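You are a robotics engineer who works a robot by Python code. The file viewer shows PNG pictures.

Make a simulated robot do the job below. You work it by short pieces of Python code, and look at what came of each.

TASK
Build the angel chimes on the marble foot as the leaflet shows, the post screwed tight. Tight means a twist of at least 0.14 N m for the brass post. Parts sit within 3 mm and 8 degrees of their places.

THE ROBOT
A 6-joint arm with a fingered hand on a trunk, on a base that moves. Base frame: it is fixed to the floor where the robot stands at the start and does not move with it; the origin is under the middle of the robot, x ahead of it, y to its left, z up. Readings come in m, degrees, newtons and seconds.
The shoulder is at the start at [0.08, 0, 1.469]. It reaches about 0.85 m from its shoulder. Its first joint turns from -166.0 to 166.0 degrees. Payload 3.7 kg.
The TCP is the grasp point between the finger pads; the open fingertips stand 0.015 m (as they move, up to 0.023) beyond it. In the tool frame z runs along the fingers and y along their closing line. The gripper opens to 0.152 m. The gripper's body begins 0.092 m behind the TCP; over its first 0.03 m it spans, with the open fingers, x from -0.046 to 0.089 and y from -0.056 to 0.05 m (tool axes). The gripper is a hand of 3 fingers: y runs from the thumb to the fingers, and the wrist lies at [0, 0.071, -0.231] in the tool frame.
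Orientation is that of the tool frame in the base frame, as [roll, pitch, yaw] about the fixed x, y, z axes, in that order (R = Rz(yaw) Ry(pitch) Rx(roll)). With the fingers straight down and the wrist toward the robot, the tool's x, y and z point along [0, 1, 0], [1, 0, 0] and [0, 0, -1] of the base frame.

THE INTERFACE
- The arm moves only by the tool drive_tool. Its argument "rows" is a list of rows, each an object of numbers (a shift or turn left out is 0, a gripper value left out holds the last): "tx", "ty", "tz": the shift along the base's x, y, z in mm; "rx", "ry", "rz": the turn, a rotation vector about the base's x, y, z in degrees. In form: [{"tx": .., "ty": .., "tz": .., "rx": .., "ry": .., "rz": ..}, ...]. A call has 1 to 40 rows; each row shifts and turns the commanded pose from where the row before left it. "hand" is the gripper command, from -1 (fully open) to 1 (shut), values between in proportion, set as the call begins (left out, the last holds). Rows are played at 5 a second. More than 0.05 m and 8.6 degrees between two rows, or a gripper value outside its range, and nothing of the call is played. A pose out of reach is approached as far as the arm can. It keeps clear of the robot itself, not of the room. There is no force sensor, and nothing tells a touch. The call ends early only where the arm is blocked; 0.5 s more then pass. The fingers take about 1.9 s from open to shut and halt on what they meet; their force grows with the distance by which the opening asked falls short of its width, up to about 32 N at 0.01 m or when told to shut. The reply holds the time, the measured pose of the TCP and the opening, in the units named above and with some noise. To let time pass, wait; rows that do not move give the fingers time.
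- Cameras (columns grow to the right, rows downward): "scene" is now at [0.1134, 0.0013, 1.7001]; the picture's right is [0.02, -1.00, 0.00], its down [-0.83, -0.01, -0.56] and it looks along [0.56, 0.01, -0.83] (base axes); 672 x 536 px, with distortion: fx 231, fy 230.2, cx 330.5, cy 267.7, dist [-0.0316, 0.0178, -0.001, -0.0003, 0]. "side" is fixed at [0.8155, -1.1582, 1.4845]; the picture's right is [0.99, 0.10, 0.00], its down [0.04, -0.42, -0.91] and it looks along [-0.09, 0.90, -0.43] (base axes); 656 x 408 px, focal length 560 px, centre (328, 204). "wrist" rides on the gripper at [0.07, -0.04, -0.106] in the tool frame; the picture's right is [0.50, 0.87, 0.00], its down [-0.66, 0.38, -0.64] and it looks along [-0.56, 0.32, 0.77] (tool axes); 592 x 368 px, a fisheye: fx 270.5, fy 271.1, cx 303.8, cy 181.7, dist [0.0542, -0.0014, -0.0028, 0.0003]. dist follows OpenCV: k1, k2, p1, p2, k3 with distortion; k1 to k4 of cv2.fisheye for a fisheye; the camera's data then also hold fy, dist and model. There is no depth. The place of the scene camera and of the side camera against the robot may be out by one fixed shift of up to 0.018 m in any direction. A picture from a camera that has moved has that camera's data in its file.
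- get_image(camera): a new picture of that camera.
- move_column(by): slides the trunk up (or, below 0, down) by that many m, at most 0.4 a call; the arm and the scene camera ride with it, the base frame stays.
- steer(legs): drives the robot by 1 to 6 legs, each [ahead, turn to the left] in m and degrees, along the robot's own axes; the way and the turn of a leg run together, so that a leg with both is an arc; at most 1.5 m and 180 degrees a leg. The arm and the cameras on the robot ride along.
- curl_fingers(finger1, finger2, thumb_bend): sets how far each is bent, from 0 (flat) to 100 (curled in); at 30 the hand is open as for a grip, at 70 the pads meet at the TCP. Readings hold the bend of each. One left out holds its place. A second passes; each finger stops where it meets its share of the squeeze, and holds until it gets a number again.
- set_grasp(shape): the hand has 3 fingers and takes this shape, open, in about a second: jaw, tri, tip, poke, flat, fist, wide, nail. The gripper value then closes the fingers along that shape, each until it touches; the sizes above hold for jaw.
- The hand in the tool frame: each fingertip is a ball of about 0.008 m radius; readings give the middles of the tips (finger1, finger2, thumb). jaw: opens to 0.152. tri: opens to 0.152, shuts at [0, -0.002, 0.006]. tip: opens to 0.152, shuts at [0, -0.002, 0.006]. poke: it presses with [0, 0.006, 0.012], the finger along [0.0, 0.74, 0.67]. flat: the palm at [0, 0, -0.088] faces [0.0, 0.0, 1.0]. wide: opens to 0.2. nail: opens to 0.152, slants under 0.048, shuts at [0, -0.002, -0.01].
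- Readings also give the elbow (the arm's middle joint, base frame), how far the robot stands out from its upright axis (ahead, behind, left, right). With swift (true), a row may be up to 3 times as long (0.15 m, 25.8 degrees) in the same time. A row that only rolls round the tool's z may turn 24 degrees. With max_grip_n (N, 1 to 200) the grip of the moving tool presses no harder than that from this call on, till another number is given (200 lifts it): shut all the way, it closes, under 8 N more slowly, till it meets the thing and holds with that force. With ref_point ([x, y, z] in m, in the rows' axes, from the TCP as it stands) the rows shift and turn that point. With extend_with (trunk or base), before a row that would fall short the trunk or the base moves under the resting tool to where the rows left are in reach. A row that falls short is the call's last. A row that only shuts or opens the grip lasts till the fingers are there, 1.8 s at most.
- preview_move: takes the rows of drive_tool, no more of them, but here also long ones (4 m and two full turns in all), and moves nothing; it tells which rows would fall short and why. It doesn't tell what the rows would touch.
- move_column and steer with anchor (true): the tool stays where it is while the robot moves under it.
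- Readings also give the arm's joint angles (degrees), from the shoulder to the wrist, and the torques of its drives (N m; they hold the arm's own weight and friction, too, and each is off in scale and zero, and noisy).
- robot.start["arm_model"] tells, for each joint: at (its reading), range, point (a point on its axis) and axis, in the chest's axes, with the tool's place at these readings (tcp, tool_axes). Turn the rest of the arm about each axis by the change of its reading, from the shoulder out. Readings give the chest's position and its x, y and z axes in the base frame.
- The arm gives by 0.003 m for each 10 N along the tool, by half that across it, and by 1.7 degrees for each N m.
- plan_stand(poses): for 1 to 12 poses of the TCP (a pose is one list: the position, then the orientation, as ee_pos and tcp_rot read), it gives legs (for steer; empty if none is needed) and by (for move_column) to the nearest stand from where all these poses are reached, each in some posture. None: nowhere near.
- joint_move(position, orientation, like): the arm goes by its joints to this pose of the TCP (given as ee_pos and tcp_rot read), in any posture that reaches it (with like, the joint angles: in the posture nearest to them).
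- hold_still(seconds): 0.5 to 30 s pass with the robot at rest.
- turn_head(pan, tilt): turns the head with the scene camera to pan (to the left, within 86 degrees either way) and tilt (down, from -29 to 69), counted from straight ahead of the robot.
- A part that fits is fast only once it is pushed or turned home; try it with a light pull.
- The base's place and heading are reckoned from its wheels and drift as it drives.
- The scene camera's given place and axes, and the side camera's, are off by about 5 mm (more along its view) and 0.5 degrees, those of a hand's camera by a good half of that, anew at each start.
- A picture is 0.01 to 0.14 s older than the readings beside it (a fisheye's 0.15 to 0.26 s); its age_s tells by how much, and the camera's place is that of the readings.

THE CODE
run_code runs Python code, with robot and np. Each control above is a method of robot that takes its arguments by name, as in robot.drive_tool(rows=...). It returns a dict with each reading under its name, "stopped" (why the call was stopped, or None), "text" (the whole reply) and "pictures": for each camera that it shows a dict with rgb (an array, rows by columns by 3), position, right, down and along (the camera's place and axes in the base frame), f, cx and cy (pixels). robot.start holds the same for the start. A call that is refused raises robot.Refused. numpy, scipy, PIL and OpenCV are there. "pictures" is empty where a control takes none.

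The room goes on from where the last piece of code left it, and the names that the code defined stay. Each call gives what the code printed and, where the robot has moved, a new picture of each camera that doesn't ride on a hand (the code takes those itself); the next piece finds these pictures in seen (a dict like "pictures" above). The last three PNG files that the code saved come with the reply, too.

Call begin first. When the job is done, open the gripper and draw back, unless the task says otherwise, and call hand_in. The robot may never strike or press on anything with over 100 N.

Request:
begin()

```text
The code runs in /workdir/runs/start0.
clock: 0.0
ee_pos: [0.3266, 0.0333, 0.7977]
tcp_rot: [180.0, 0.1, 90.0]
gripper_width: 0.1519
shape: jaw
bend: [30.0, 30.0, 30.0]
fingertips: [[0.0728, 0.0421, 0.0057], [-0.0729, 0.0416, 0.0055], [0.0002, -0.0838, 0.0052]]
joint angles: [-6.0, 7.3, 0.0, 66.5, 4.2, -113.6, 6.2]
joint torques: [0.07, 6.77, -0.27, 3.49, 0.16, -0.61, 0.02]
elbow: [0.1588, 0.0052, 1.134]
trunk travel left (down, up): [-0.83, 0.01]
robot x, y, heading: [0.0004, -0.0004, 0.1]
stands out: [0.452, 0.268, 0.304, 0.304]
chest position: [-0.0004, -0.0002, 1.469]
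chest axes: [[1.0, 0.0, 0.0], [0.0, 1.0, 0.0], [0.0, 0.0, 1.0]]
head pan, tilt: [0.9, 55.7]
at 0 s; pictures: scene, side
```

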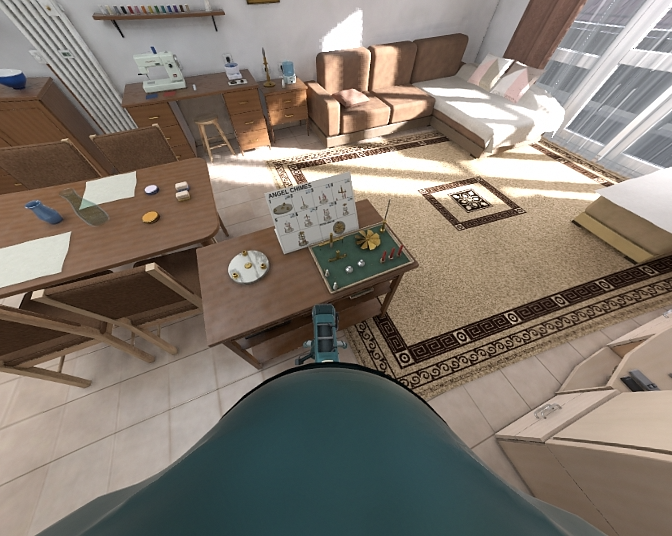

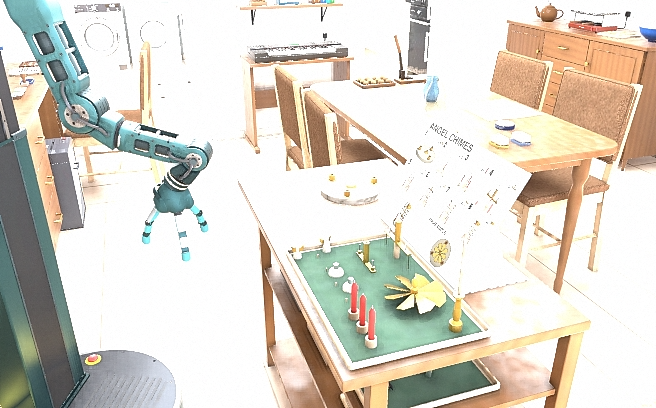

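```python
from PIL import Image
import cv2, json
print({k:v for k,v in robot.start.items() if k not in('pictures','text')})
def save(img,name,box=None,s=1):
    im=Image.fromarray(img)
    if box: im=im.crop(box)
    if s!=1: im=im.resize((int(im.width*s),int(im.height*s)),Image.LANCZOS)
    im.save(name)
P=robot.start['pictures']
for k in P: print(k,{a:b for a,b in P[k].items() if a!='rgb'})
save(P['scene']['rgb'],'a.png',(190,160,430,340),5)
save(P['side']['rgb'],'b.png',(260,110,560,390),4)
w=robot.get_image(camera='wrist')
print(w.keys(), {a:b for a,b in w['pictures']['wrist'].items() if a!='rgb'})
save(w['pictures']['wrist']['rgb'],'c.png',None,2)
```

```text
{'stopped': None, 'clock': 0.0, 'ee_pos': [0.3266, 0.0333, 0.7977], 'tcp_rot': [180.0, 0.1, 90.0], 'gripper_width': 0.1519, 'shape': 'jaw', 'bend': [30.0, 30.0, 30.0], 'fingertips': [[0.0728, 0.0421, 0.0057], [-0.0729, 0.0416, 0.0055], [0.0002, -0.0838, 0.0052]], 'joint angles': [-6.0, 7.3, 0.0, 66.5, 4.2, -113.6, 6.2], 'joint torques': [0.07, 6.77, -0.27, 3.49, 0.16, -0.61, 0.02], 'elbow': [0.1588, 0.0052, 1.134], 'trunk travel left (down, up)': [-0.83, 0.01], 'robot x, y, heading': [0.0004, -0.0004, 0.1], 'stands out': [0.452, 0.268, 0.304, 0.304], 'chest position': [-0.0004, -0.0002, 1.469], 'chest axes': [[1.0, 0.0, 0.0], [0.0, 1.0, 0.0], [0.0, 0.0, 1.0]], 'head pan, tilt': [0.9, 55.7], 'arm_model': {'at': [-5.95, 7.31, 0.0, 66.51, 4.19, -113.6, 6.22], 'range': [[-164.0, 164.0], [-66.0, 124.0], [0.0, 0.0], [2.0, 147.0], [-164.0, 164.0], [-115.0, 55.0], [-172.0, 172.0]], 'point': [[0.08, 0.0, 0.0983], [0.08, 0.0, 0.0001], [0.0929, 0.0013, -0.1015], [0.1578, 0.0081, -0.334], [0.228, 0.0154, -0.391], [0.398, 0.0331, -0.4406], [0.353, 0.0332, -0.4943]], 'axis': [[0.0, 0.0, -1.0], [0.1037, -0.9946, 0.0], [0.0,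 0.0, 0.0], [0.1037, -0.9946, 0.0], [0.9552, 0.0996, -0.2787], [0.0832, -0.9941, -0.0701], [-0.6428, 0.0003, -0.7661]], 'slides': [False, False, False, False, False, False, False], 'tcp': [0.3273, 0.0332, -0.6712], 'tool_axes': [[-0.0002, 1.0, 0.0005], [1.0, 0.0002, 0.0], [0.0, 0.0005, -1.0]]}}
scene {'position': array([1.1340e-01, 1.3000e-03, 1.7001e+00]), 'right': array([ 0.0162, -0.9999,  0.    ]), 'down': array([-0.8265, -0.0134, -0.5628]), 'along': array([ 0.5628,  0.0091, -0.8266]), 'f': 231.0, 'cx': 330.5, 'cy': 267.7, 'fy': 230.2, 'dist': array([-0.0316,  0.0178, -0.001 , -0.0003,  0.    ]), 'model': 'radial', 'age_s': 0.038}
wrist {'position': array([0.2867, 0.104 , 0.9055]), 'right': array([ 8.666e-01,  4.990e-01, -8.000e-04]), 'down': array([ 0.3821, -0.6626,  0.6442]), 'along': array([ 0.3209, -0.5586, -0.7649]), 'f': 270.5, 'cx': 303.8, 'cy': 181.7, 'fy': 271.1, 'dist': array([ 0.0542, -0.0014, -0.0028,  0.0003]), 'model': 'fisheye', 'age_s': 0.201}
side {'position': array([ 0.8155, -1.1582,  1.4845]), 'right': array([0.995 , 0.0999, 0.    ]), 'down': array([ 0.0425, -0.4233, -0.905 ]), 'along': array([-0.0904,  0.9005, -0.4254]), 'f': 560.5, 'cx': 328.0, 'cy': 204.0, 'age_s': 0.051}
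dict_keys(['stopped', 'text', 'taken', 'pictures']) {'position': array([0.2867, 0.104 , 0.9055]), 'right': array([ 8.666e-01,  4.990e-01, -8.000e-04]), 'down': array([ 0.3821, -0.6626,  0.6442]), 'along': array([ 0.3209, -0.5586, -0.7649]), 'f': 270.5, 'cx': 303.8, 'cy': 181.7, 'fy': 271.1, 'dist': array([ 0.0542, -0.0014, -0.0028,  0.0003]), 'model': 'fisheye', 'age_s': 0.201}
at 0 s; pictures: a.png, b.png, c.png
```

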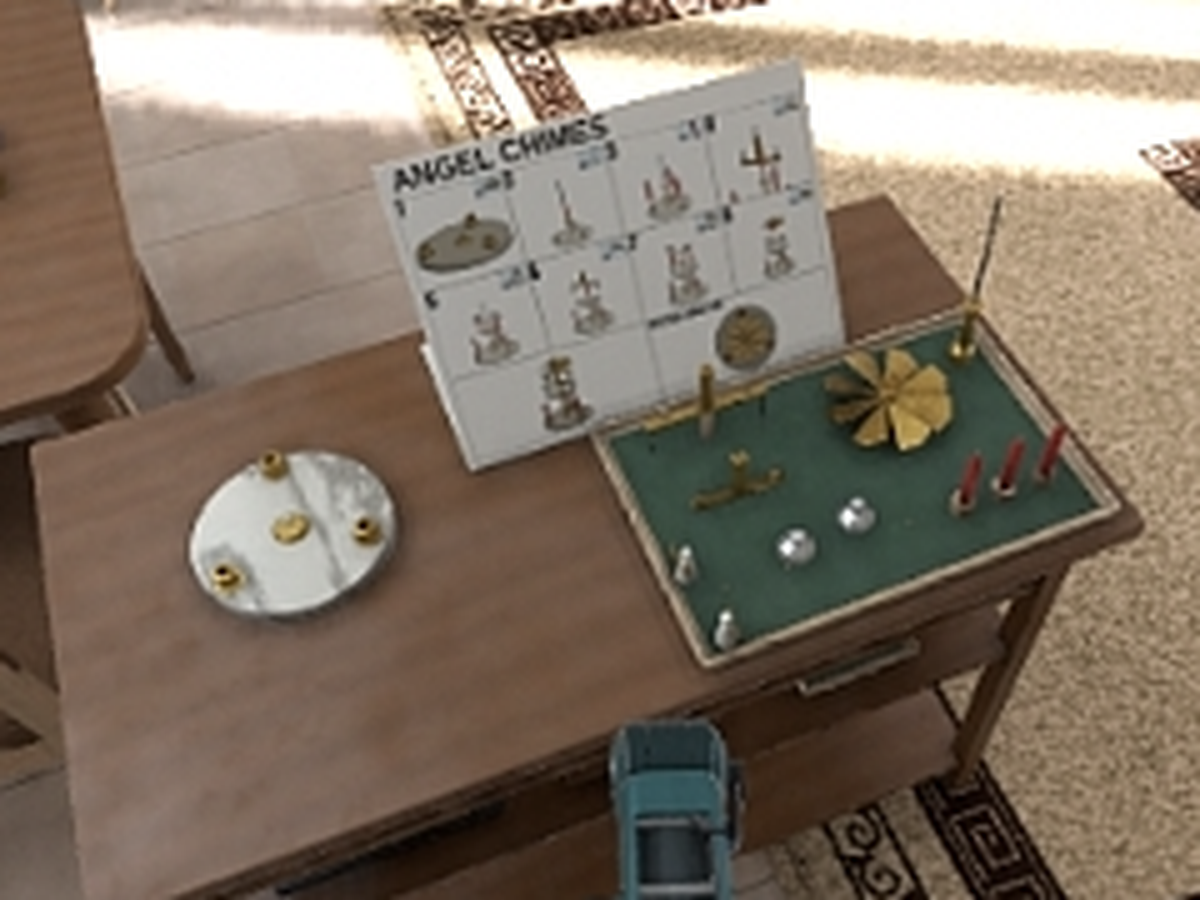

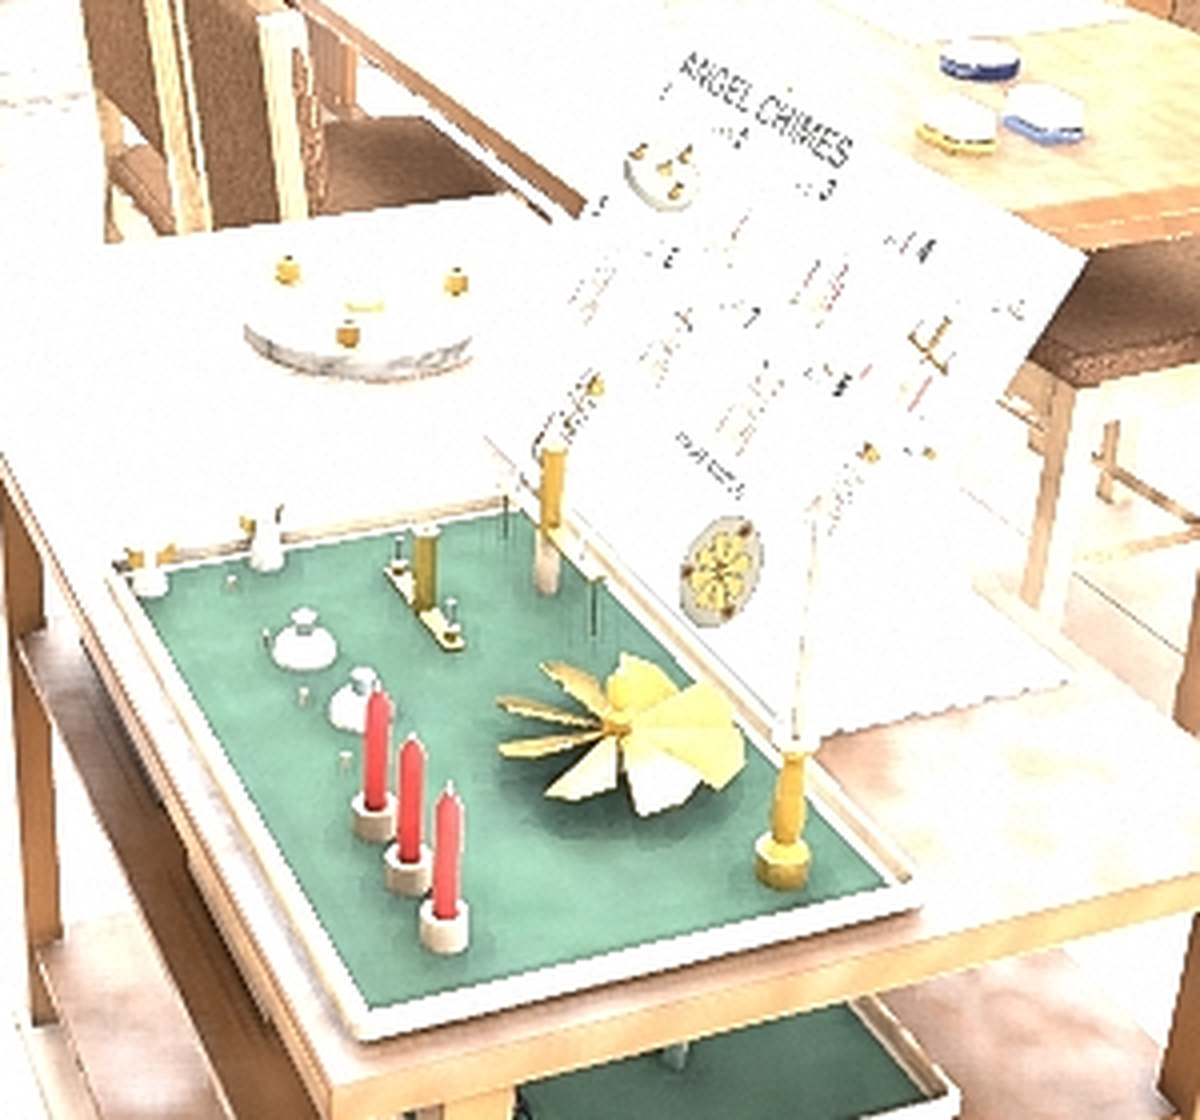

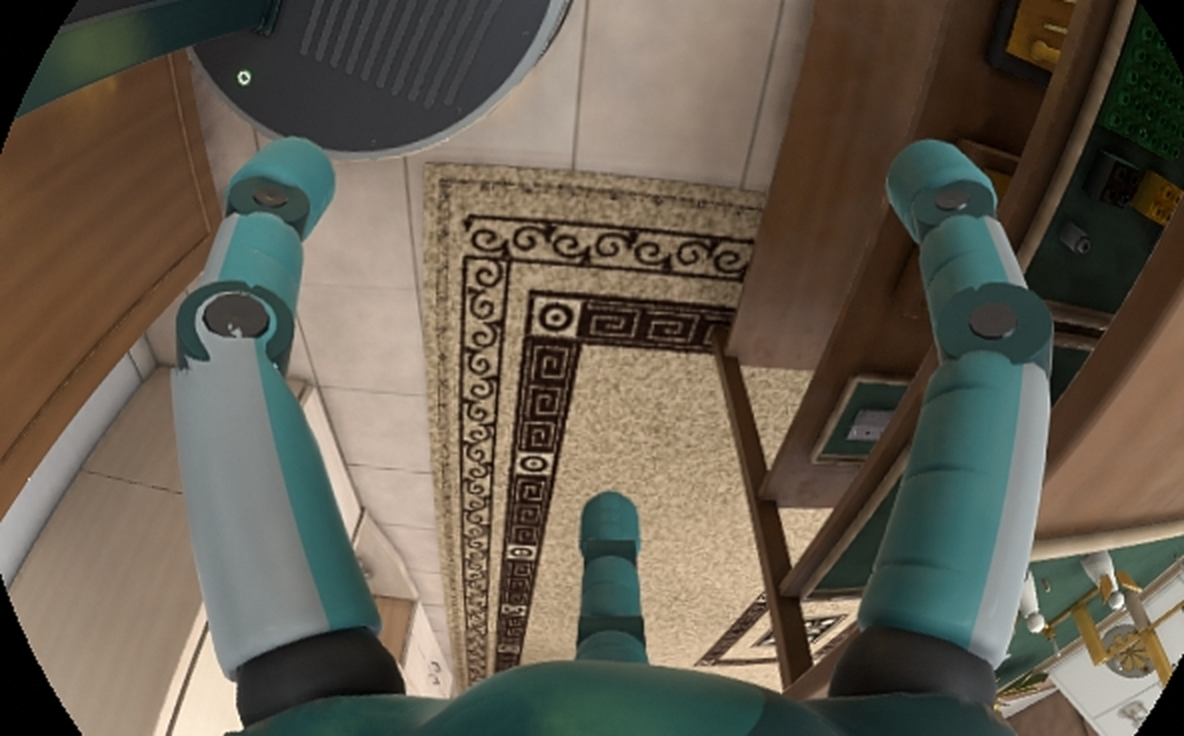

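```python
from scipy.spatial.transform import Rotation as Rot
np.set_printoptions(precision=4,suppress=True,linewidth=150)
def Kof(c): return np.array([[c['f'],0,c['cx']],[0,c.get('fy',c['f']),c['cy']],[0,0,1.]])
def Rof(c):
    M=np.array([c['right'],c['down'],c['along']],float)
    U,S,Vt=np.linalg.svd(M); return U@Vt
def ray(c,uv):
    p=np.array(uv,float).reshape(1,1,2); K=Kof(c)
    if c.get('model')=='fisheye':
        xd=(uv[0]-K[0,2])/K[0,0]; yd=(uv[1]-K[1,2])/K[1,1]; td=np.hypot(xd,yd); t=td; k=c['dist']
        for i in range(20):
            f=t*(1+k[0]*t**2+k[1]*t**4+k[2]*t**6+k[3]*t**8)-td
            t-=f/(1+3*k[0]*t**2+5*k[1]*t**4+7*k[2]*t**6+9*k[3]*t**8)
        s=np.sin(t)/max(td,1e-9); d=np.array([xd*s,yd*s,np.cos(t)])
    else:
        n=cv2.undistortPoints(p,K,np.array(c.get('dist',np.zeros(5)),float))[0,0]; d=np.array([n[0],n[1],1])
    d=Rof(c).T@d
    return np.array(c['position'],float),d/np.linalg.norm(d)
def proj(c,X):
    X=np.atleast_2d(np.array(X,float)); q=(X-c['position'])@Rof(c).T; K=Kof(c)
    if c.get('model')=='fisheye':
        r=np.hypot(q[:,0],q[:,1]); t=np.arctan2(r,q[:,2]); k=c['dist']
        td=t*(1+k[0]*t**2+k[1]*t**4+k[2]*t**6+k[3]*t**8); s=td/np.maximum(r,1e-12)
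        o=np.stack([K[0,0]*q[:,0]*s+K[0,2],K[1,1]*q[:,1]*s+K[1,2]],1)
    else:
        o=cv2.projectPoints(q,np.zeros(3),np.zeros(3),K,np.array(c.get('dist',np.zeros(5)),float))[0][:,0]
    return o if len(o)>1 else o[0]
def tri(*obs):
    A=np.zeros((3,3));b=np.zeros(3);rs=[ray(c,uv) for c,uv in obs]
    for o,d in rs:
        M=np.eye(3)-np.outer(d,d);A+=M;b+=M@o
    X=np.linalg.solve(A,b)
    return X,np.array([np.linalg.norm(np.cross(X-o,d)) for o,d in rs])
def onz(c,uv,z):
    o,d=ray(c,uv); return o+d*(z-o[2])/d[2]
S0,D0=P['scene'],P['side']
fa=lambda u,v:(190+u/5-.5,160+v/5-.5); fb=lambda u,v:(260+u/4-.5,110+v/4-.5)
for n,a,b in [('boss',(290,527),(365,305)),('postbase',(962,350),(782,865)),('posttop',(998,198),(816,505)),('tabcorner',(1143,520),(335,1088)),('tray',(708,662),(112,570)),('tray2',(1120,507),(360,1025)),('fan',(890,397),(618,720)),('leafTR',(800,60),(1088,255)),('candletop',(1060,428),(448,795)),('bell',(797,540),(303,625)),('armtop',(706,367),(553,445))]:
    print(n,*tri((S0,fa(*a)),(D0,fb(*b))))
```

```text
boss [0.728  0.4022 0.8116] [0.0002 0.0002]
postbase [ 0.9713 -0.256   0.8083] [0.0013 0.0013]
posttop [ 0.9694 -0.2533  1.0065] [0.0011 0.0011]
tabcorner [ 0.7654 -0.4116  0.7918] [0.002 0.002]
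tray [0.5985 0.0071 0.7998] [0.0014 0.0014]
tray2 [ 0.7731 -0.3864  0.8043] [0.0035 0.0035]
fan [ 0.8919 -0.1704  0.8268] [0.0048 0.0048]
leafTR [ 1.1168 -0.0725  1.0553] [0.0048 0.0048]
candletop [ 0.8079 -0.3154  0.879 ] [0.0029 0.0029]
bell [ 0.7208 -0.0733  0.8162] [0.0028 0.0028]
armtop [0.8602 0.0126 0.8956] [0.0005 0.0005]
at 0 s; pictures: none, as the robot has not moved
```

```python
for n,a in [('NR',(1143,520)),('FR',(888,197)),('FL',(32,443)),('NL',(95,935)),('edge',(610,732)),('leafBL',(472,470)),('leafBR',(845,345))]:
    print(n,onz(S0,fa(*a),0.79))
for n,a in [('t1',(708,662)),('t2',(1120,507)),('t3',(975,310)),('t4',(594,434)),('ang1',(684,578)),('ang2',(727,642)),('bell1',(797,548)),('bell2',(856,518)),('c1',(962,505)),('c2',(1004,490)),('c3',(1043,475)),('arm1',(738,490)),('arm2',(706,430))]:
    print(n,onz(S0,fa(*a),0.80))
AM=robot.start['arm_model']
JI=[0,1,3,4,5,6]
at=np.array(AM['at']);rng=np.array(AM['range']);pts=np.array(AM['point']);axs=np.array(AM['axis'])
T0=np.eye(4);T0[:3,:3]=np.array(AM['tool_axes']).T;T0[:3,3]=AM['tcp']
def fk(q,full=False):
    T=np.eye(4);ps=[]
    for i in JI:
        ps.append(T[:3,:3]@pts[i]+T[:3,3])
        R=Rot.from_rotvec(axs[i]/np.linalg.norm(axs[i])*np.radians(q[i]-at[i])).as_matrix()
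        M=np.eye(4);M[:3,:3]=R;M[:3,3]=pts[i]-R@pts[i];T=T@M
    return (T@T0,ps) if full else T@T0
T,ps=fk(np.zeros(7),True);print(T);print(np.array(ps))
print(np.linalg.norm(pts[3]-pts[1]),np.linalg.norm(pts[5]-pts[3]))
import time
```

```text
NR [ 0.7644 -0.4129  0.79  ]
FR [ 1.2379 -0.2004  0.79  ]
FL [0.8428 0.7001 0.79  ]
NL [0.3521 0.4805 0.79  ]
edge [0.5328 0.0896 0.79  ]
leafBL [0.815  0.2448 0.79  ]
leafBR [ 0.9922 -0.1357  0.79  ]
t1 [0.5969 0.0065 0.8   ]
t2 [ 0.7724 -0.389   0.8   ]
t3 [ 1.038  -0.2795  0.8   ]
t4 [0.8551 0.1251 0.8   ]
ang1 [0.6844 0.0299 0.8   ]
ang2 [ 0.6174 -0.0101  0.8   ]
bell1 [ 0.7196 -0.0753  0.8   ]
bell2 [ 0.7552 -0.1327  0.8   ]
c1 [ 0.7723 -0.2361  0.8   ]
c2 [ 0.7911 -0.2791  0.8   ]
c3 [ 0.8103 -0.32    0.8   ]
arm1 [ 0.7869 -0.0199  0.8   ]
arm2 [0.8622 0.0124 0.8   ]
[[-0.0001  0.7662  0.6427  0.174 ]
 [ 1.      0.0001  0.0001 -0.    ]
 [ 0.      0.6427 -0.7662 -0.825 ]
 [ 0.      0.      0.      1.    ]]
[[ 0.08    0.      0.0983]
 [ 0.08    0.      0.0001]
 [ 0.1151 -0.     -0.3412]
 [ 0.08   -0.     -0.4249]
 [ 0.08   -0.0001 -0.6029]
 [ 0.08    0.     -0.6729]]
0.34313446343962595 0.26397840820794416
at 0 s; pictures: none, as the robot has not moved
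```

```python
lib=r'''
def Rz(d): return Rot.from_euler('z',d,degrees=True).as_matrix()
def Ry(d): return Rot.from_euler('y',d,degrees=True).as_matrix()
def Rx(d): return Rot.from_euler('x',d,degrees=True).as_matrix()
def e2R(e): return Rot.from_euler('xyz',e,degrees=True).as_matrix()
def R2e(R): return Rot.from_matrix(R).as_euler('xyz',degrees=True)
def wrap(a): return (a+180)%360-180
TZ,PZ=fk(np.zeros(7),True)
WT=TZ[:3,:3].T@(PZ[4]-TZ[:3,3])
def ik_chest(p,R,margin=0):
    w=p+R@WT; d=w-np.array([0.08,0,0]); out=[]
    u=PZ[2]-PZ[1]; v=PZ[4]-PZ[2]; L1=np.linalg.norm(u);L2=np.linalg.norm(v)
    a1=np.arctan2(u[0],-u[2]); a2=np.arctan2(v[0],-v[2]); D=np.linalg.norm(d)
    c=(D*D-L1*L1-L2*L2)/(2*L1*L2)
    if abs(c)>1: return []
    for sg in (1,-1):
        az=np.degrees(np.arctan2(sg*d[1],sg*d[0])); r=sg*np.hypot(d[0],d[1])
        for e in (np.arccos(c),-np.arccos(c)):
            q4=np.degrees(e-(a2-a1)); q2=np.degrees(np.arctan2(r,-d[2])-np.arctan2(L2*np.sin(e),L1+L2*np.cos(e))-a1)
            Ra=Rz(az)@Ry(-(q2+q4)); M=Ra.T@R@TZ[:3,:3].T
            A,B,C=Rot.from_matrix(M).as_euler('ZYZ',degrees=True)
            for (a,b,c_) in ((A,B,C),(A+180,-B,C+180)):
                q=np.array([-az,q2,0,q4,wrap(-a),-b,wrap(-c_)])
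                if all(rng[i,0]+margin<=q[i]<=rng[i,1]-margin for i in JI): out.append(q)
    return out
ST={}
def upd(r):
    for k,v in r.items():
        if k not in('pictures','text'): ST[k]=v
    return r
def chest(): return np.array(ST['chest position']),np.array(ST['chest axes']).T
def ik(p,R,ch=None,margin=0):
    cp,cR=ch if ch is not None else chest()
    return ik_chest(cR.T@(np.array(p)-cp),cR.T@R,margin)
def qmargin(q): return min(min(q[i]-rng[i,0],rng[i,1]-q[i]) for i in JI)
def pos(): return np.array(ST['ee_pos'])
def rot(): return e2R(ST['tcp_rot'])
def show():
    print('t',ST['clock'],'pos',ST['ee_pos'],'rot',ST['tcp_rot'],'w',ST['gripper_width'],'q',ST['joint angles'],'base',ST['robot x, y, heading'],'chz',ST['chest position'][2],'stopped',ST['stopped'])
def Rdown(yaw): return e2R([180,0,yaw])
'''
open('lib1.py','w').write(lib);exec(lib)
upd(robot.start)
print(ik(pos(),rot()),ST['joint angles'],WT)
# reach map: for horizontal distance from shoulder, the yaws (rel. to heading) reachable at best trunk height
for dist in (0.35,0.45,0.5,0.53,0.56,0.6):
  for dz in (0.3,0.4,0.45,0.5,0.55,0.6):
    s=''
    for yaw in range(-180,180,10):
        so=ik_chest(np.array([0.08+dist,0,-dz]),Rdown(yaw),2)
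        so=[q for q in so if q[3]>18]
        s+=('.' if not so else ('B' if len(so)>1 else ('n' if so[0][5]<0 else 'p')))
    print(dist,dz,s)
```

```text
[array([  -6.0924,    7.2676,    0.    ,   66.5669,    4.1835, -113.6152,    6.4255])] [-6.0, 7.3, 0.0, 66.5, 4.2, -113.6, 6.2] [ 0.      0.0707 -0.2306]
0.35 0.3 ....................................
0.35 0.4 ...nnnnn...nnnnn....................
0.35 0.45 ..nnnnnnn.nnnnnnn...................
0.35 0.5 nnnnnnnnn.nnnnnnnnn.................
0.35 0.55 nnnnnnnnn.nnnnnnnnnn...............n
0.35 0.6 nnnnnnnnn.nnnnnnnnnnnn...........nnn
0.45 0.3 .....nnn...nnn......................
0.45 0.4 ..nnnnnn...nnnnnn...................
0.45 0.45 nnnnnnnnn.nnnnnnnnn.................
0.45 0.5 nnnnnnnnn.nnnnnnnnnn...............n
0.45 0.55 nnnnnnnnn.nnnnnnnnnnnnnnn.....nnnnnn
0.45 0.6 nnnnnnnBn.nBnnnnnnnnn.............nn
0.5 0.3 ...nnnnn...nnnnn....................
0.5 0.4 nnnnnnnn...nnnnnnnn.................
0.5 0.45 nnnnnnnnn.nnnnnnnnnn...............n
0.5 0.5 nnnnnnnnn.nnnnnnnnnnnn...........nnn
0.5 0.55 nnnnnnnnn.nnnnnnnnn.................
0.5 0.6 ..nnnBBBn.nBBBnnn...................
0.53 0.3 ..nnnnnn...nnnnnn...................
0.53 0.4 nnnnnnnnn.nnnnnnnnnn...............n
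0.53 0.45 nnnnnnnnn.nnnnnnnnnnn.............nn
0.53 0.5 nnnnnnnnn.nnnnnnnnn.................
0.53 0.55 ..nnnnnBn.nBnnnnn...................
0.53 0.6 .....BBBn.nBBB......................
0.56 0.3 nnnnnnnn...nnnnnnnn.................
0.56 0.4 nnnnnnnnn.nnnnnnnnnn...............n
0.56 0.45 nnnnnnnnn.nnnnnnnnn.................
0.56 0.5 ..nnnnnnn.nnnnnnn...................
0.56 0.55 .....BBBn.nBBB......................
0.56 0.6 ....................................
0.6 0.3 .nnnnnnn...nnnnnnn..................
0.6 0.4 ..nnnnnnn.nnnnnnn...................
0.6 0.45 ....nnnnn.nnnnn.....................
0.6 0.5 ......BBn.nBB.......................
0.6 0.55 ....................................
0.6 0.6 ....................................
at 0 s; pictures: none, as the robot has not moved
```

```python
lib=r'''
from scipy.spatial.transform import Slerp
CMD={}
def sync():
    CMD['p']=pos().copy();CMD['R']=rot().copy()
def mkpath(p0,R0,p1,R1,step=0.03,astep=6):
    rv=Rot.from_matrix(R1@R0.T).as_rotvec(degrees=True)
    n=int(max(1,np.ceil(np.linalg.norm(p1-p0)/step-1e-6),np.ceil(np.linalg.norm(rv)/astep-1e-6)))
    return [(p0+(p1-p0)*(i+1)/n,Rot.from_rotvec(rv*(i+1)/n,degrees=True).as_matrix()@R0) for i in range(n)]
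def chk(path,q0=None,ch=None,verbose=False):
    q=np.array(ST['joint angles'] if q0 is None else q0,float);mm=999;mj=0
    for k,(p,R) in enumerate(path):
        so=ik(p,R,ch)
        if not so: return False,'no ik at %d/%d'%(k,len(path)),q
        qn=min(so,key=lambda s:np.abs(s-q).sum());j=np.abs(qn-q).max()
        if j>40: return False,'jump %.0f at %d/%d'%(j,k,len(path)),qn
        q=qn;mm=min(mm,qmargin(q));mj=max(mj,j)
        if verbose: print(k,q.round(0))
    return True,'margin %.0f maxstep %.0f'%(mm,mj),q
def torows(p0,R0,path):
    rows=[]
    for p,R in path:
        d=(p-p0)*1000;rv=Rot.from_matrix(R@R0.T).as_rotvec(degrees=True)
        rows.append(dict(tx=float(d[0]),ty=float(d[1]),tz=float(d[2]),rx=float(rv[0]),ry=float(rv[1]),rz=float(rv[2])));p0,R0=p,R
    return rows
LAST={}
def play(path,force=False,**kw):
    ok,msg,q=chk(path)
    if not ok and not force: raise RuntimeError('path: '+msg)
    rows=torows(CMD['p'],CMD['R'],path)
    for i in range(0,len(rows),40):
        r=upd(robot.drive_tool(rows=rows[i:i+40],**kw));LAST['r']=r
        if r['stopped']:
            print('STOPPED',r['stopped']);sync();return r
    CMD['p'],CMD['R']=path[-1][0].copy(),path[-1][1].copy()
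    return r
def goto(p=None,R=None,step=0.03,astep=6,**kw):
    p=CMD['p'] if p is None else np.array(p,float);R=CMD['R'] if R is None else R
    return play(mkpath(CMD['p'],CMD['R'],p,R,step,astep),**kw)
def err(): return (pos()-CMD['p'])*1000,Rot.from_matrix(rot()@CMD['R'].T).as_rotvec(degrees=True)
def pic(cam='wrist'):
    return robot.get_image(camera=cam)['pictures'][cam]
'''
open('lib2.py','w').write(lib);exec(lib)
sync()
for p1,R1 in [([0.36,0.0,1.0],Ry(-20)@Rdown(150)),([0.38,0.0,1.1],Ry(-35)@Rdown(170)),([0.38,0.0,1.1],Ry(-35)@Rdown(-170))]:
    print(chk(mkpath(CMD['p'],CMD['R'],np.array(p1),R1)))
```

```text
(False, 'no ik at 0/11', array([  -6. ,    7.3,    0. ,   66.5,    4.2, -113.6,    6.2]))
(False, 'no ik at 0/15', array([  -6. ,    7.3,    0. ,   66.5,    4.2, -113.6,    6.2]))
(False, 'no ik at 0/18', array([  -6. ,    7.3,    0. ,   66.5,    4.2, -113.6,    6.2]))
at 0 s; pictures: none, as the robot has not moved
```

```python
def chain(wps,p0=None,R0=None,step=0.03,astep=6):
    p0=CMD['p'] if p0 is None else p0;R0=CMD['R'] if R0 is None else R0;path=[]
    for p,R in wps:
        p=np.array(p,float);path+=mkpath(p0,R0,p,R,step,astep);p0,R0=p,R
    return path
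w1=([0.36,0.03,0.83],Ry(-25)@Rdown(90))
w2=([0.38,0.03,0.95],Ry(-35)@Rdown(130))
w3=([0.40,0.0,1.12],Ry(-35)@Rdown(170))
path=chain([w1,w2,w3]);print(chk(path,verbose=True))
print(robot.preview_move(rows=torows(CMD['p'],CMD['R'],path))['text'])
```

```text
0 [  -6.    4.    0.   74.    4. -112.    7.]
1 [  -6.    1.    0.   80.    3. -110.    7.]
2 [  -7.   -2.    0.   85.    3. -107.    7.]
3 [  -7.   -5.    0.   89.    2. -104.    7.]
4 [  -7.   -7.    0.   92.    2. -100.    7.]
5 [  -9.   -8.    0.   97.   -2. -103.    4.]
6 [ -11.   -9.    0.  101.   -6. -105.    1.]
7 [ -13.  -10.    0.  105.  -10. -107.   -3.]
8 [ -15.  -10.    0.  108.  -14. -109.   -7.]
9 [ -17.  -11.    0.  112.  -18. -110.  -11.]
10 [ -18.  -11.    0.  115.  -22. -111.  -16.]
11 [ -20.  -12.    0.  119.  -26. -111.  -21.]
12 [ -20.  -11.    0.  123.  -30. -114.  -29.]
(False, 'no ik at 13/19', array([ -19.8985,  -11.0853,    0.    ,  122.7997,  -30.0769, -114.2106,  -29.0811]))
would fall short: row 14, 15, 16, 18 (row 14: joint 5 at its end (1 is at the shoulder); short by 0.012 m and 2.0 degrees; no clear posture reaches the last pose from here; it does with the base -0.1 m ahead and 0.0 to the left; it does with the tool turned by [-2.0, -15.0, -1.0] degrees about the base axes; with extend_with the robot looks for a place from which the rows are in reach)
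fingertips at the last pose, as now bent (base frame): [[0.352, 0.054, 1.079], [0.47, 0.028, 1.161], [0.393, -0.083, 1.107]]
at 0 s; pictures: scene, side
```

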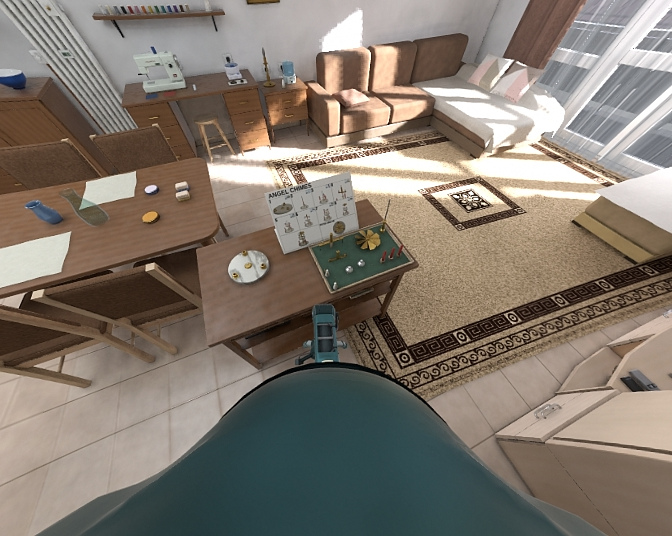

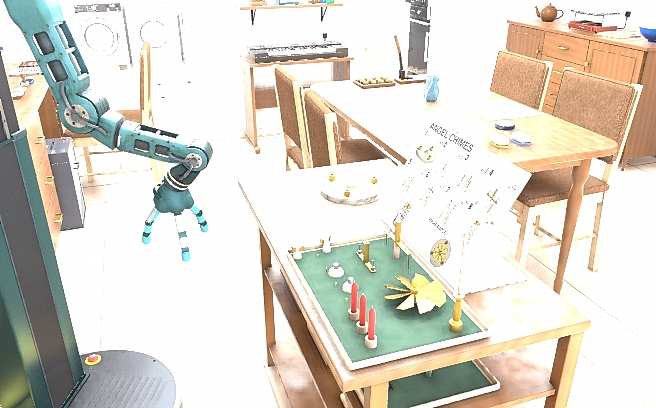

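```python
w2=([0.42,0.03,0.95],Ry(-35)@Rdown(130))
w3=([0.54,0.0,1.10],Ry(-35)@Rdown(170))
path=chain([w1,w2,w3]);print(chk(path))
r=play(path);show();print(err());print(r['text'])
c=pic();save(c['rgb'][::-1,::-1].copy(),'c.png',None,2)
```

```text
(True, 'margin 2 maxstep 8', array([ -11.6654,   15.5984,    0.    ,  115.6878,  -46.2749, -107.238 ,  -79.7937]))
t 4.3 pos [0.5398, 0.0004, 1.0995] rot [173.3, 34.1, 168.1] w 0.1519 q [-11.8, 15.5, 0.0, 115.6, -46.4, -107.2, -79.9] base [0.0004, -0.0004, 0.1] chz 1.469 stopped None
(array([-0.2,  0.4, -0.5]), array([-0.127 ,  0.3264,  0.117 ]))
clock: 4.3
ee_pos: [0.5398, 0.0004, 1.0995]
tcp_rot: [173.3, 34.1, 168.1]
gripper_width: 0.1519
shape: jaw
bend: [30.0, 30.0, 30.0]
fingertips: [[0.0728, 0.0421, 0.0057], [-0.0729, 0.0416, 0.0055], [0.0002, -0.0838, 0.0052]]
joint angles: [-11.8, 15.5, 0.0, 115.6, -46.4, -107.2, -79.9]
joint torques: [0.16, 8.76, -0.24, 4.4, -0.32, 0.58, 0.15]
elbow: [0.2026, 0.0259, 1.1498]
joints allow a turn about the tool's z of: [10.0, -90.0]
trunk travel left (down, up): [-0.83, 0.01]
robot x, y, heading: [0.0004, -0.0004, 0.1]
stands out: [0.622, 0.268, 0.304, 0.304]
chest position: [0.0, -0.0001, 1.469]
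chest axes: [[1.0, 0.0, -0.0003], [0.0, 1.0, 0.0], [0.0003, 0.0, 1.0]]
head pan, tilt: [0.9, 55.7]
at 4 s; pictures: scene, side, c.png
```

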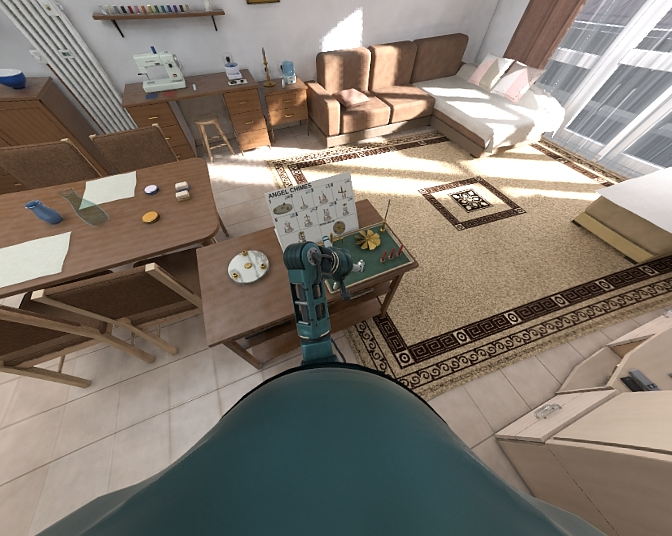

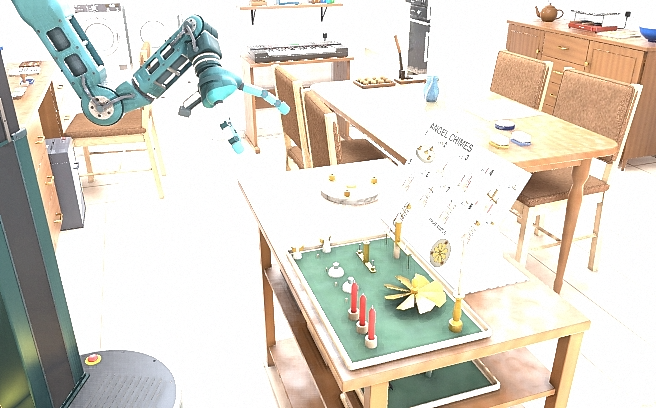

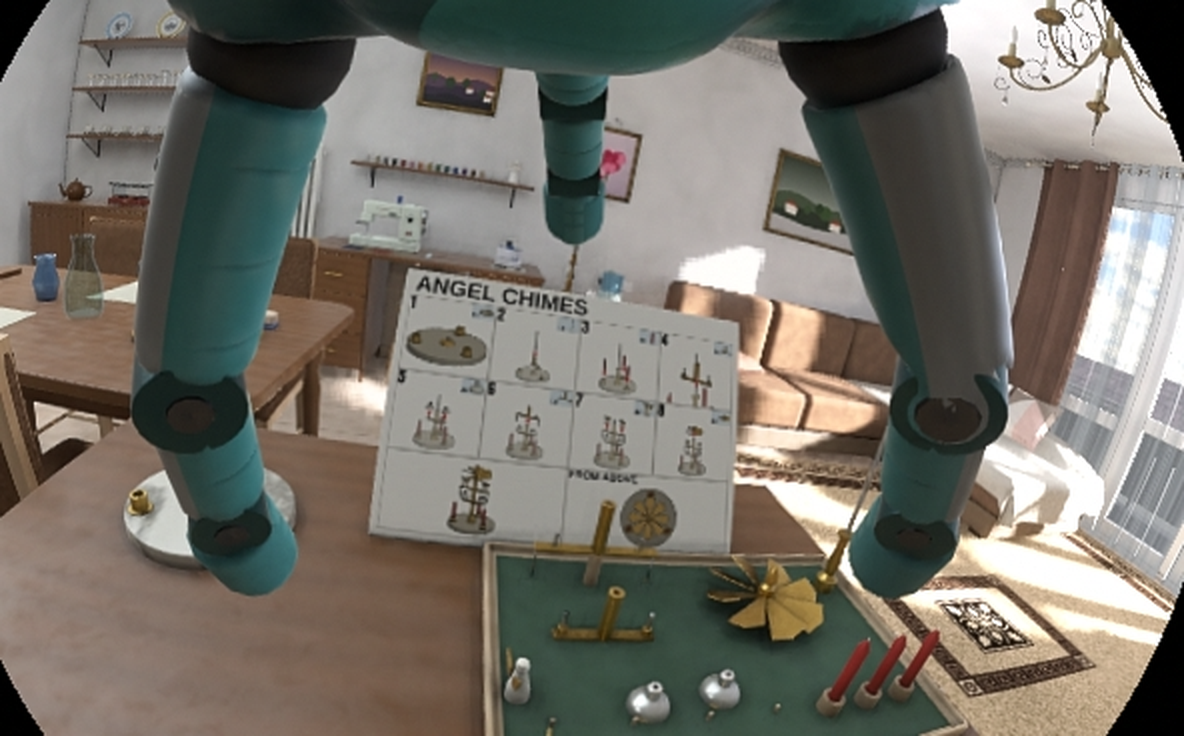

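```python
W0=w['pictures']['wrist']
for z in (0.15,0.2,0.25,0.3,0.35):
    print(z,[onz(W0,(u/2,v/2),z)[:2].round(3) for u,v in[(190,55),(245,125),(370,158),(480,125),(560,35)]])
    print('   ',[onz(D0,uv,z)[:2].round(3) for uv in[(120,349),(150,358),(170,375),(178,398),(93,362)]])
NR=np.array([0.7644,-0.4129,0]);TH=24.75
TR=Rz(TH)
def t2b(a,b,z=0): return NR+TR@np.array([a,b,z])
def b2t(p): return TR.T@(np.array(p)-NR)
save(seen['side']['rgb'],'b.png',(0,150,420,408),3)
save(S0['rgb'],'a.png',(180,240,440,400),4)
```

```text
0.15 [array([-0.245, -0.236]), array([-0.12 , -0.312]), array([ 0.097, -0.278]), array([ 0.23 , -0.159]), array([0.272, 0.004])]
    [array([-0.092,  0.367]), array([0.034, 0.331]), array([0.135, 0.256]), array([0.198, 0.156]), array([-0.156,  0.292])]
0.2 [array([-0.21 , -0.214]), array([-0.093, -0.284]), array([ 0.109, -0.253]), array([ 0.234, -0.141]), array([0.273, 0.011])]
    [array([-0.058,  0.31 ]), array([0.063, 0.276]), array([0.16 , 0.203]), array([0.221, 0.106]), array([-0.12 ,  0.237])]
0.25 [array([-0.175, -0.191]), array([-0.066, -0.257]), array([ 0.122, -0.228]), array([ 0.238, -0.124]), array([0.274, 0.017])]
    [array([-0.024,  0.253]), array([0.093, 0.22 ]), array([0.186, 0.15 ]), array([0.244, 0.057]), array([-0.084,  0.183])]
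0.3 [array([-0.14 , -0.169]), array([-0.039, -0.229]), array([ 0.135, -0.202]), array([ 0.242, -0.107]), array([0.275, 0.024])]
    [array([0.01 , 0.196]), array([0.122, 0.164]), array([0.211, 0.097]), array([0.267, 0.008]), array([-0.047,  0.129])]
0.35 [array([-0.104, -0.146]), array([-0.012, -0.202]), array([ 0.147, -0.177]), array([ 0.245, -0.089]), array([0.276, 0.031])]
    [array([0.044, 0.139]), array([0.151, 0.108]), array([0.237, 0.044]), array([ 0.29 , -0.041]), array([-0.011,  0.074])]
at 4 s; pictures: b.png, a.png
```

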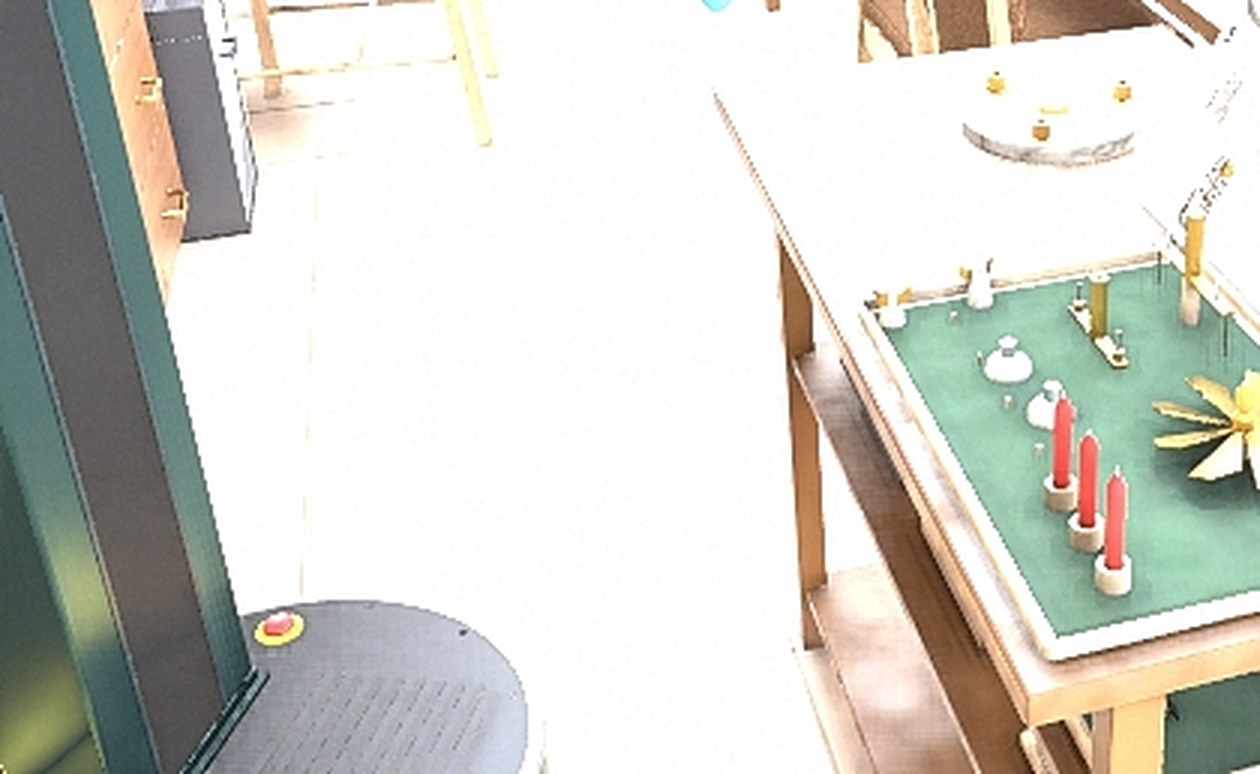

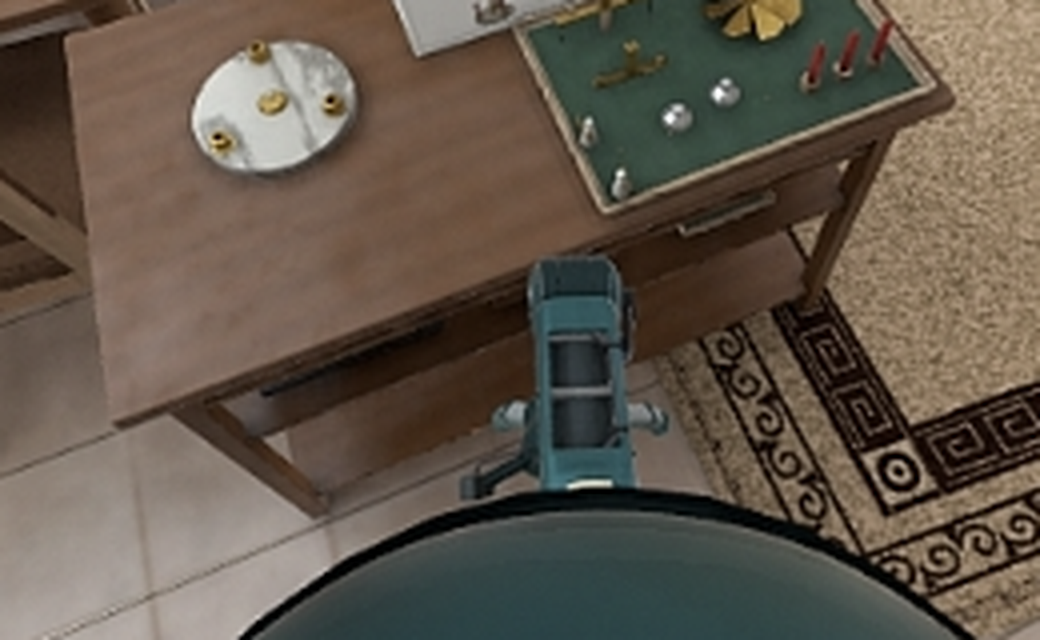

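```python
print(b2t(onz(S0,(260,368),0)),b2t(onz(S0,(383,317),0)))
def base_t():
    x,y,h=ST['robot x, y, heading'];p=b2t([x,y,0]);return p[0],p[1],wrap(h-TH)
def drive_to(a,b,h=0,back=None):
    a0,b0,h0=base_t();d=np.hypot(a-a0,b-b0);legs=[]
    if d>0.004:
        ang=np.degrees(np.arctan2(b-b0,a-a0))
        if back is None: back=abs(wrap(ang-h0))+abs(wrap(h-ang))>abs(wrap(ang+180-h0))+abs(wrap(h-ang-180))
        if back: ang=wrap(ang+180);d=-d
        legs+=[[0,float(wrap(ang-h0))],[float(d),0]];h0=ang
    legs+=[[0,float(wrap(h-h0))]]
    legs=[l for l in legs if abs(l[0])>0.002 or abs(l[1])>0.3]
    print('legs',np.round(legs,3).tolist())
    r=upd(robot.steer(legs=legs));sync();print('base in table frame',np.round(base_t(),3),r['stopped']);return r
r=drive_to(-0.33,0.38,0);show()
c=pic();save(c['rgb'][::-1,::-1].copy(),'c.png',None,2)
```

```text
[0.0677 0.9667 0.    ] [ 0.049  -0.0047  0.    ]
legs [[0.0, -34.06], [0.368, 0.0], [0.0, 58.71]]
base in table frame [-0.332  0.38   0.45 ] None
t 11.6 pos [0.7899, 0.0243, 1.1003] rot [173.2, 34.6, -166.7] w 0.1519 q [-7.8, 14.7, 0.0, 116.8, -43.5, -105.6, -81.4] base [0.3041, -0.2069, 25.2] chz 1.4719 stopped None
at 12 s; pictures: scene, side, c.png
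```

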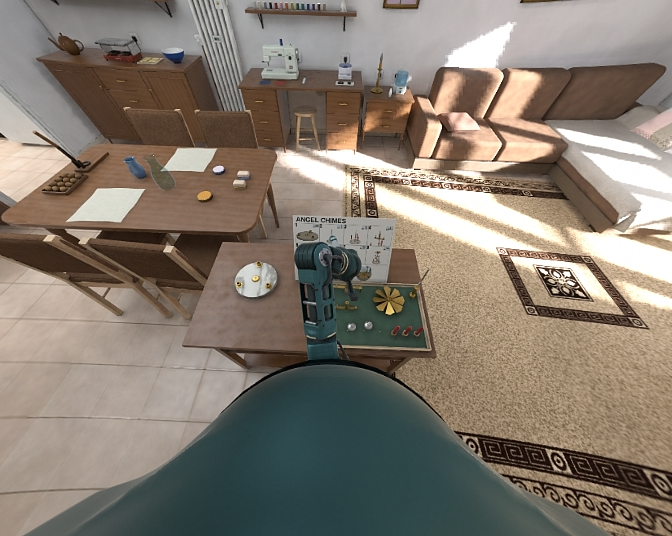

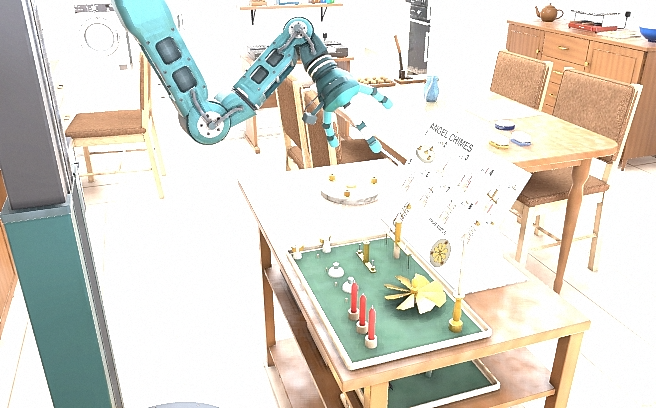

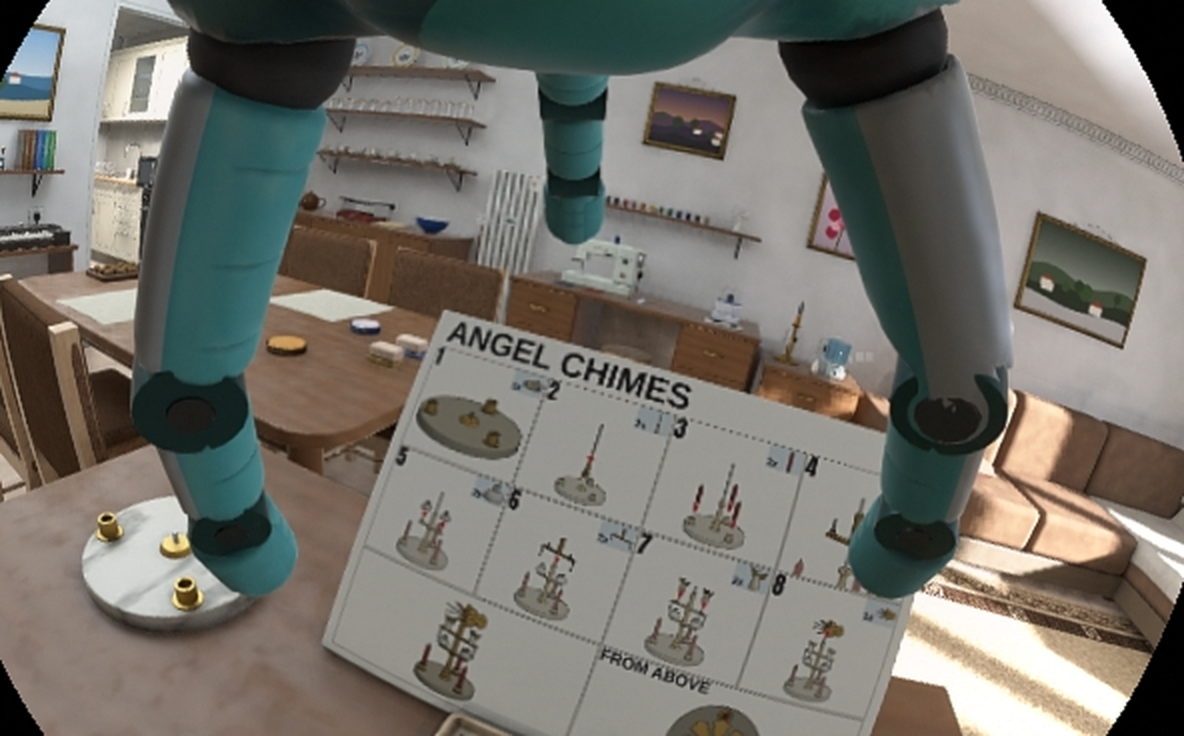

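```python
def flip(c): return c['rgb'][::-1,::-1].copy()
def grid(imgs,name,cols=2,s=1):
    h=max(i.shape[0] for i in imgs);w_=max(i.shape[1] for i in imgs);rows=(len(imgs)+cols-1)//cols
    G=np.zeros((h*rows,w_*cols,3),np.uint8)
    for k,i in enumerate(imgs): G[(k//cols)*h:(k//cols)*h+i.shape[0],(k%cols)*w_:(k%cols)*w_+i.shape[1]]=i
    save(G,name,None,s)
def hand(v,**kw):
    r=upd(robot.drive_tool(rows=[{}],hand=float(v),**kw));return r
ims=[]
for sh in ('tip','nail','tri'):
    upd(robot.set_grasp(shape=sh))
    for v in (-1,0,0.5,0.7,0.85,1):
        r=hand(v);print(sh,v,r['gripper_width'],r['bend'],r['fingertips'])
        if v in (0.5,1): 
            robot.hold_still(seconds=0.5);ims.append(flip(pic()))
    hand(-1)
grid(ims,'a.png',2)
```

```text
tip -1 0.1519 [30.0, 30.0, 30.0] [[0.0728, 0.0421, 0.0057], [-0.0729, 0.0416, 0.0055], [0.0002, -0.0838, 0.0052]]
tip 0 0.0761 [50.0, 50.0, 50.0] [[0.0403, 0.023, 0.0054], [-0.0398, 0.0225, 0.0055], [-0.0007, -0.0475, 0.0063]]
tip 0.5 0.038 [61.0, 61.0, 60.0] [[0.0223, 0.0131, 0.0066], [-0.0216, 0.013, 0.0059], [-0.0005, -0.0272, 0.006]]
tip 0.7 0.0236 [64.0, 64.0, 64.0] [[0.0164, 0.009, 0.0064], [-0.017, 0.0105, 0.0056], [-0.0004, -0.0198, 0.0065]]
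tip 0.85 0.0097 [68.0, 68.0, 67.0] [[0.0109, 0.006, 0.0056], [-0.0112, 0.0058, 0.0058], [0.0006, -0.0138, 0.0062]]
tip 1 0.0 [71.0, 71.0, 70.0] [[0.0059, 0.0029, 0.0059], [-0.0058, 0.0028, 0.0064], [-0.0006, -0.0059, 0.0065]]
nail -1 0.1516 [30.0, 30.0, 30.0] [[0.0727, 0.0421, 0.007], [-0.0732, 0.0417, 0.0061], [0.0003, -0.0851, 0.0056]]
nail 0 0.0738 [51.0, 51.0, 50.0] [[0.0376, 0.0219, 0.006], [-0.0383, 0.022, 0.0062], [0.0003, -0.0458, 0.0058]]
nail 0.5 0.0371 [66.0, 66.0, 51.0] [[0.0235, 0.0127, -0.0096], [-0.0245, 0.0125, -0.0102], [-0.0001, -0.0281, -0.0084]]
nail 0.7 0.022 [71.0, 72.0, 56.0] [[0.0157, 0.0089, -0.0107], [-0.0144, 0.0082, -0.0115], [0.0, -0.0193, -0.0104]]
nail 0.85 0.0102 [73.0, 73.0, 59.0] [[0.0111, 0.0075, -0.01], [-0.0121, 0.0069, -0.0093], [0.0001, -0.0136, -0.01]]
nail 1 0.0 [75.0, 75.0, 88.0] [[0.0061, 0.0029, -0.0088], [-0.0068, 0.0037, -0.0103], [0.0001, -0.0071, -0.0094]]
tri -1 0.1518 [30.0, 30.0, 30.0] [[0.0726, 0.0419, 0.0072], [-0.0727, 0.0417, 0.0057], [0.0004, -0.0844, 0.0058]]
tri 0 0.0749 [51.0, 51.0, 50.0] [[0.0391, 0.023, 0.0058], [-0.0388, 0.0234, 0.0057], [-0.0001, -0.046, 0.0054]]
tri 0.5 0.0349 [64.0, 64.0, 61.0] [[0.0177, 0.01, 0.0039], [-0.018, 0.0119, 0.0035], [0.0001, -0.0229, 0.0053]]
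tri 0.7 0.0241 [67.0, 66.0, 63.0] [[0.0127, 0.0084, 0.0051], [-0.0141, 0.0083, 0.0055], [0.0005, -0.0189, 0.0045]]
tri 0.85 0.0117 [67.0, 67.0, 67.0] [[0.0125, 0.0068, 0.007], [-0.0119, 0.0063, 0.0059], [-0.0002, -0.0138, 0.0057]]
tri 1 0.0 [70.0, 70.0, 70.0] [[0.0054, 0.0033, 0.0068], [-0.0059, 0.0036, 0.0071], [0.0001, -0.007, 0.0056]]
at 43 s; pictures: scene, side, a.png
```

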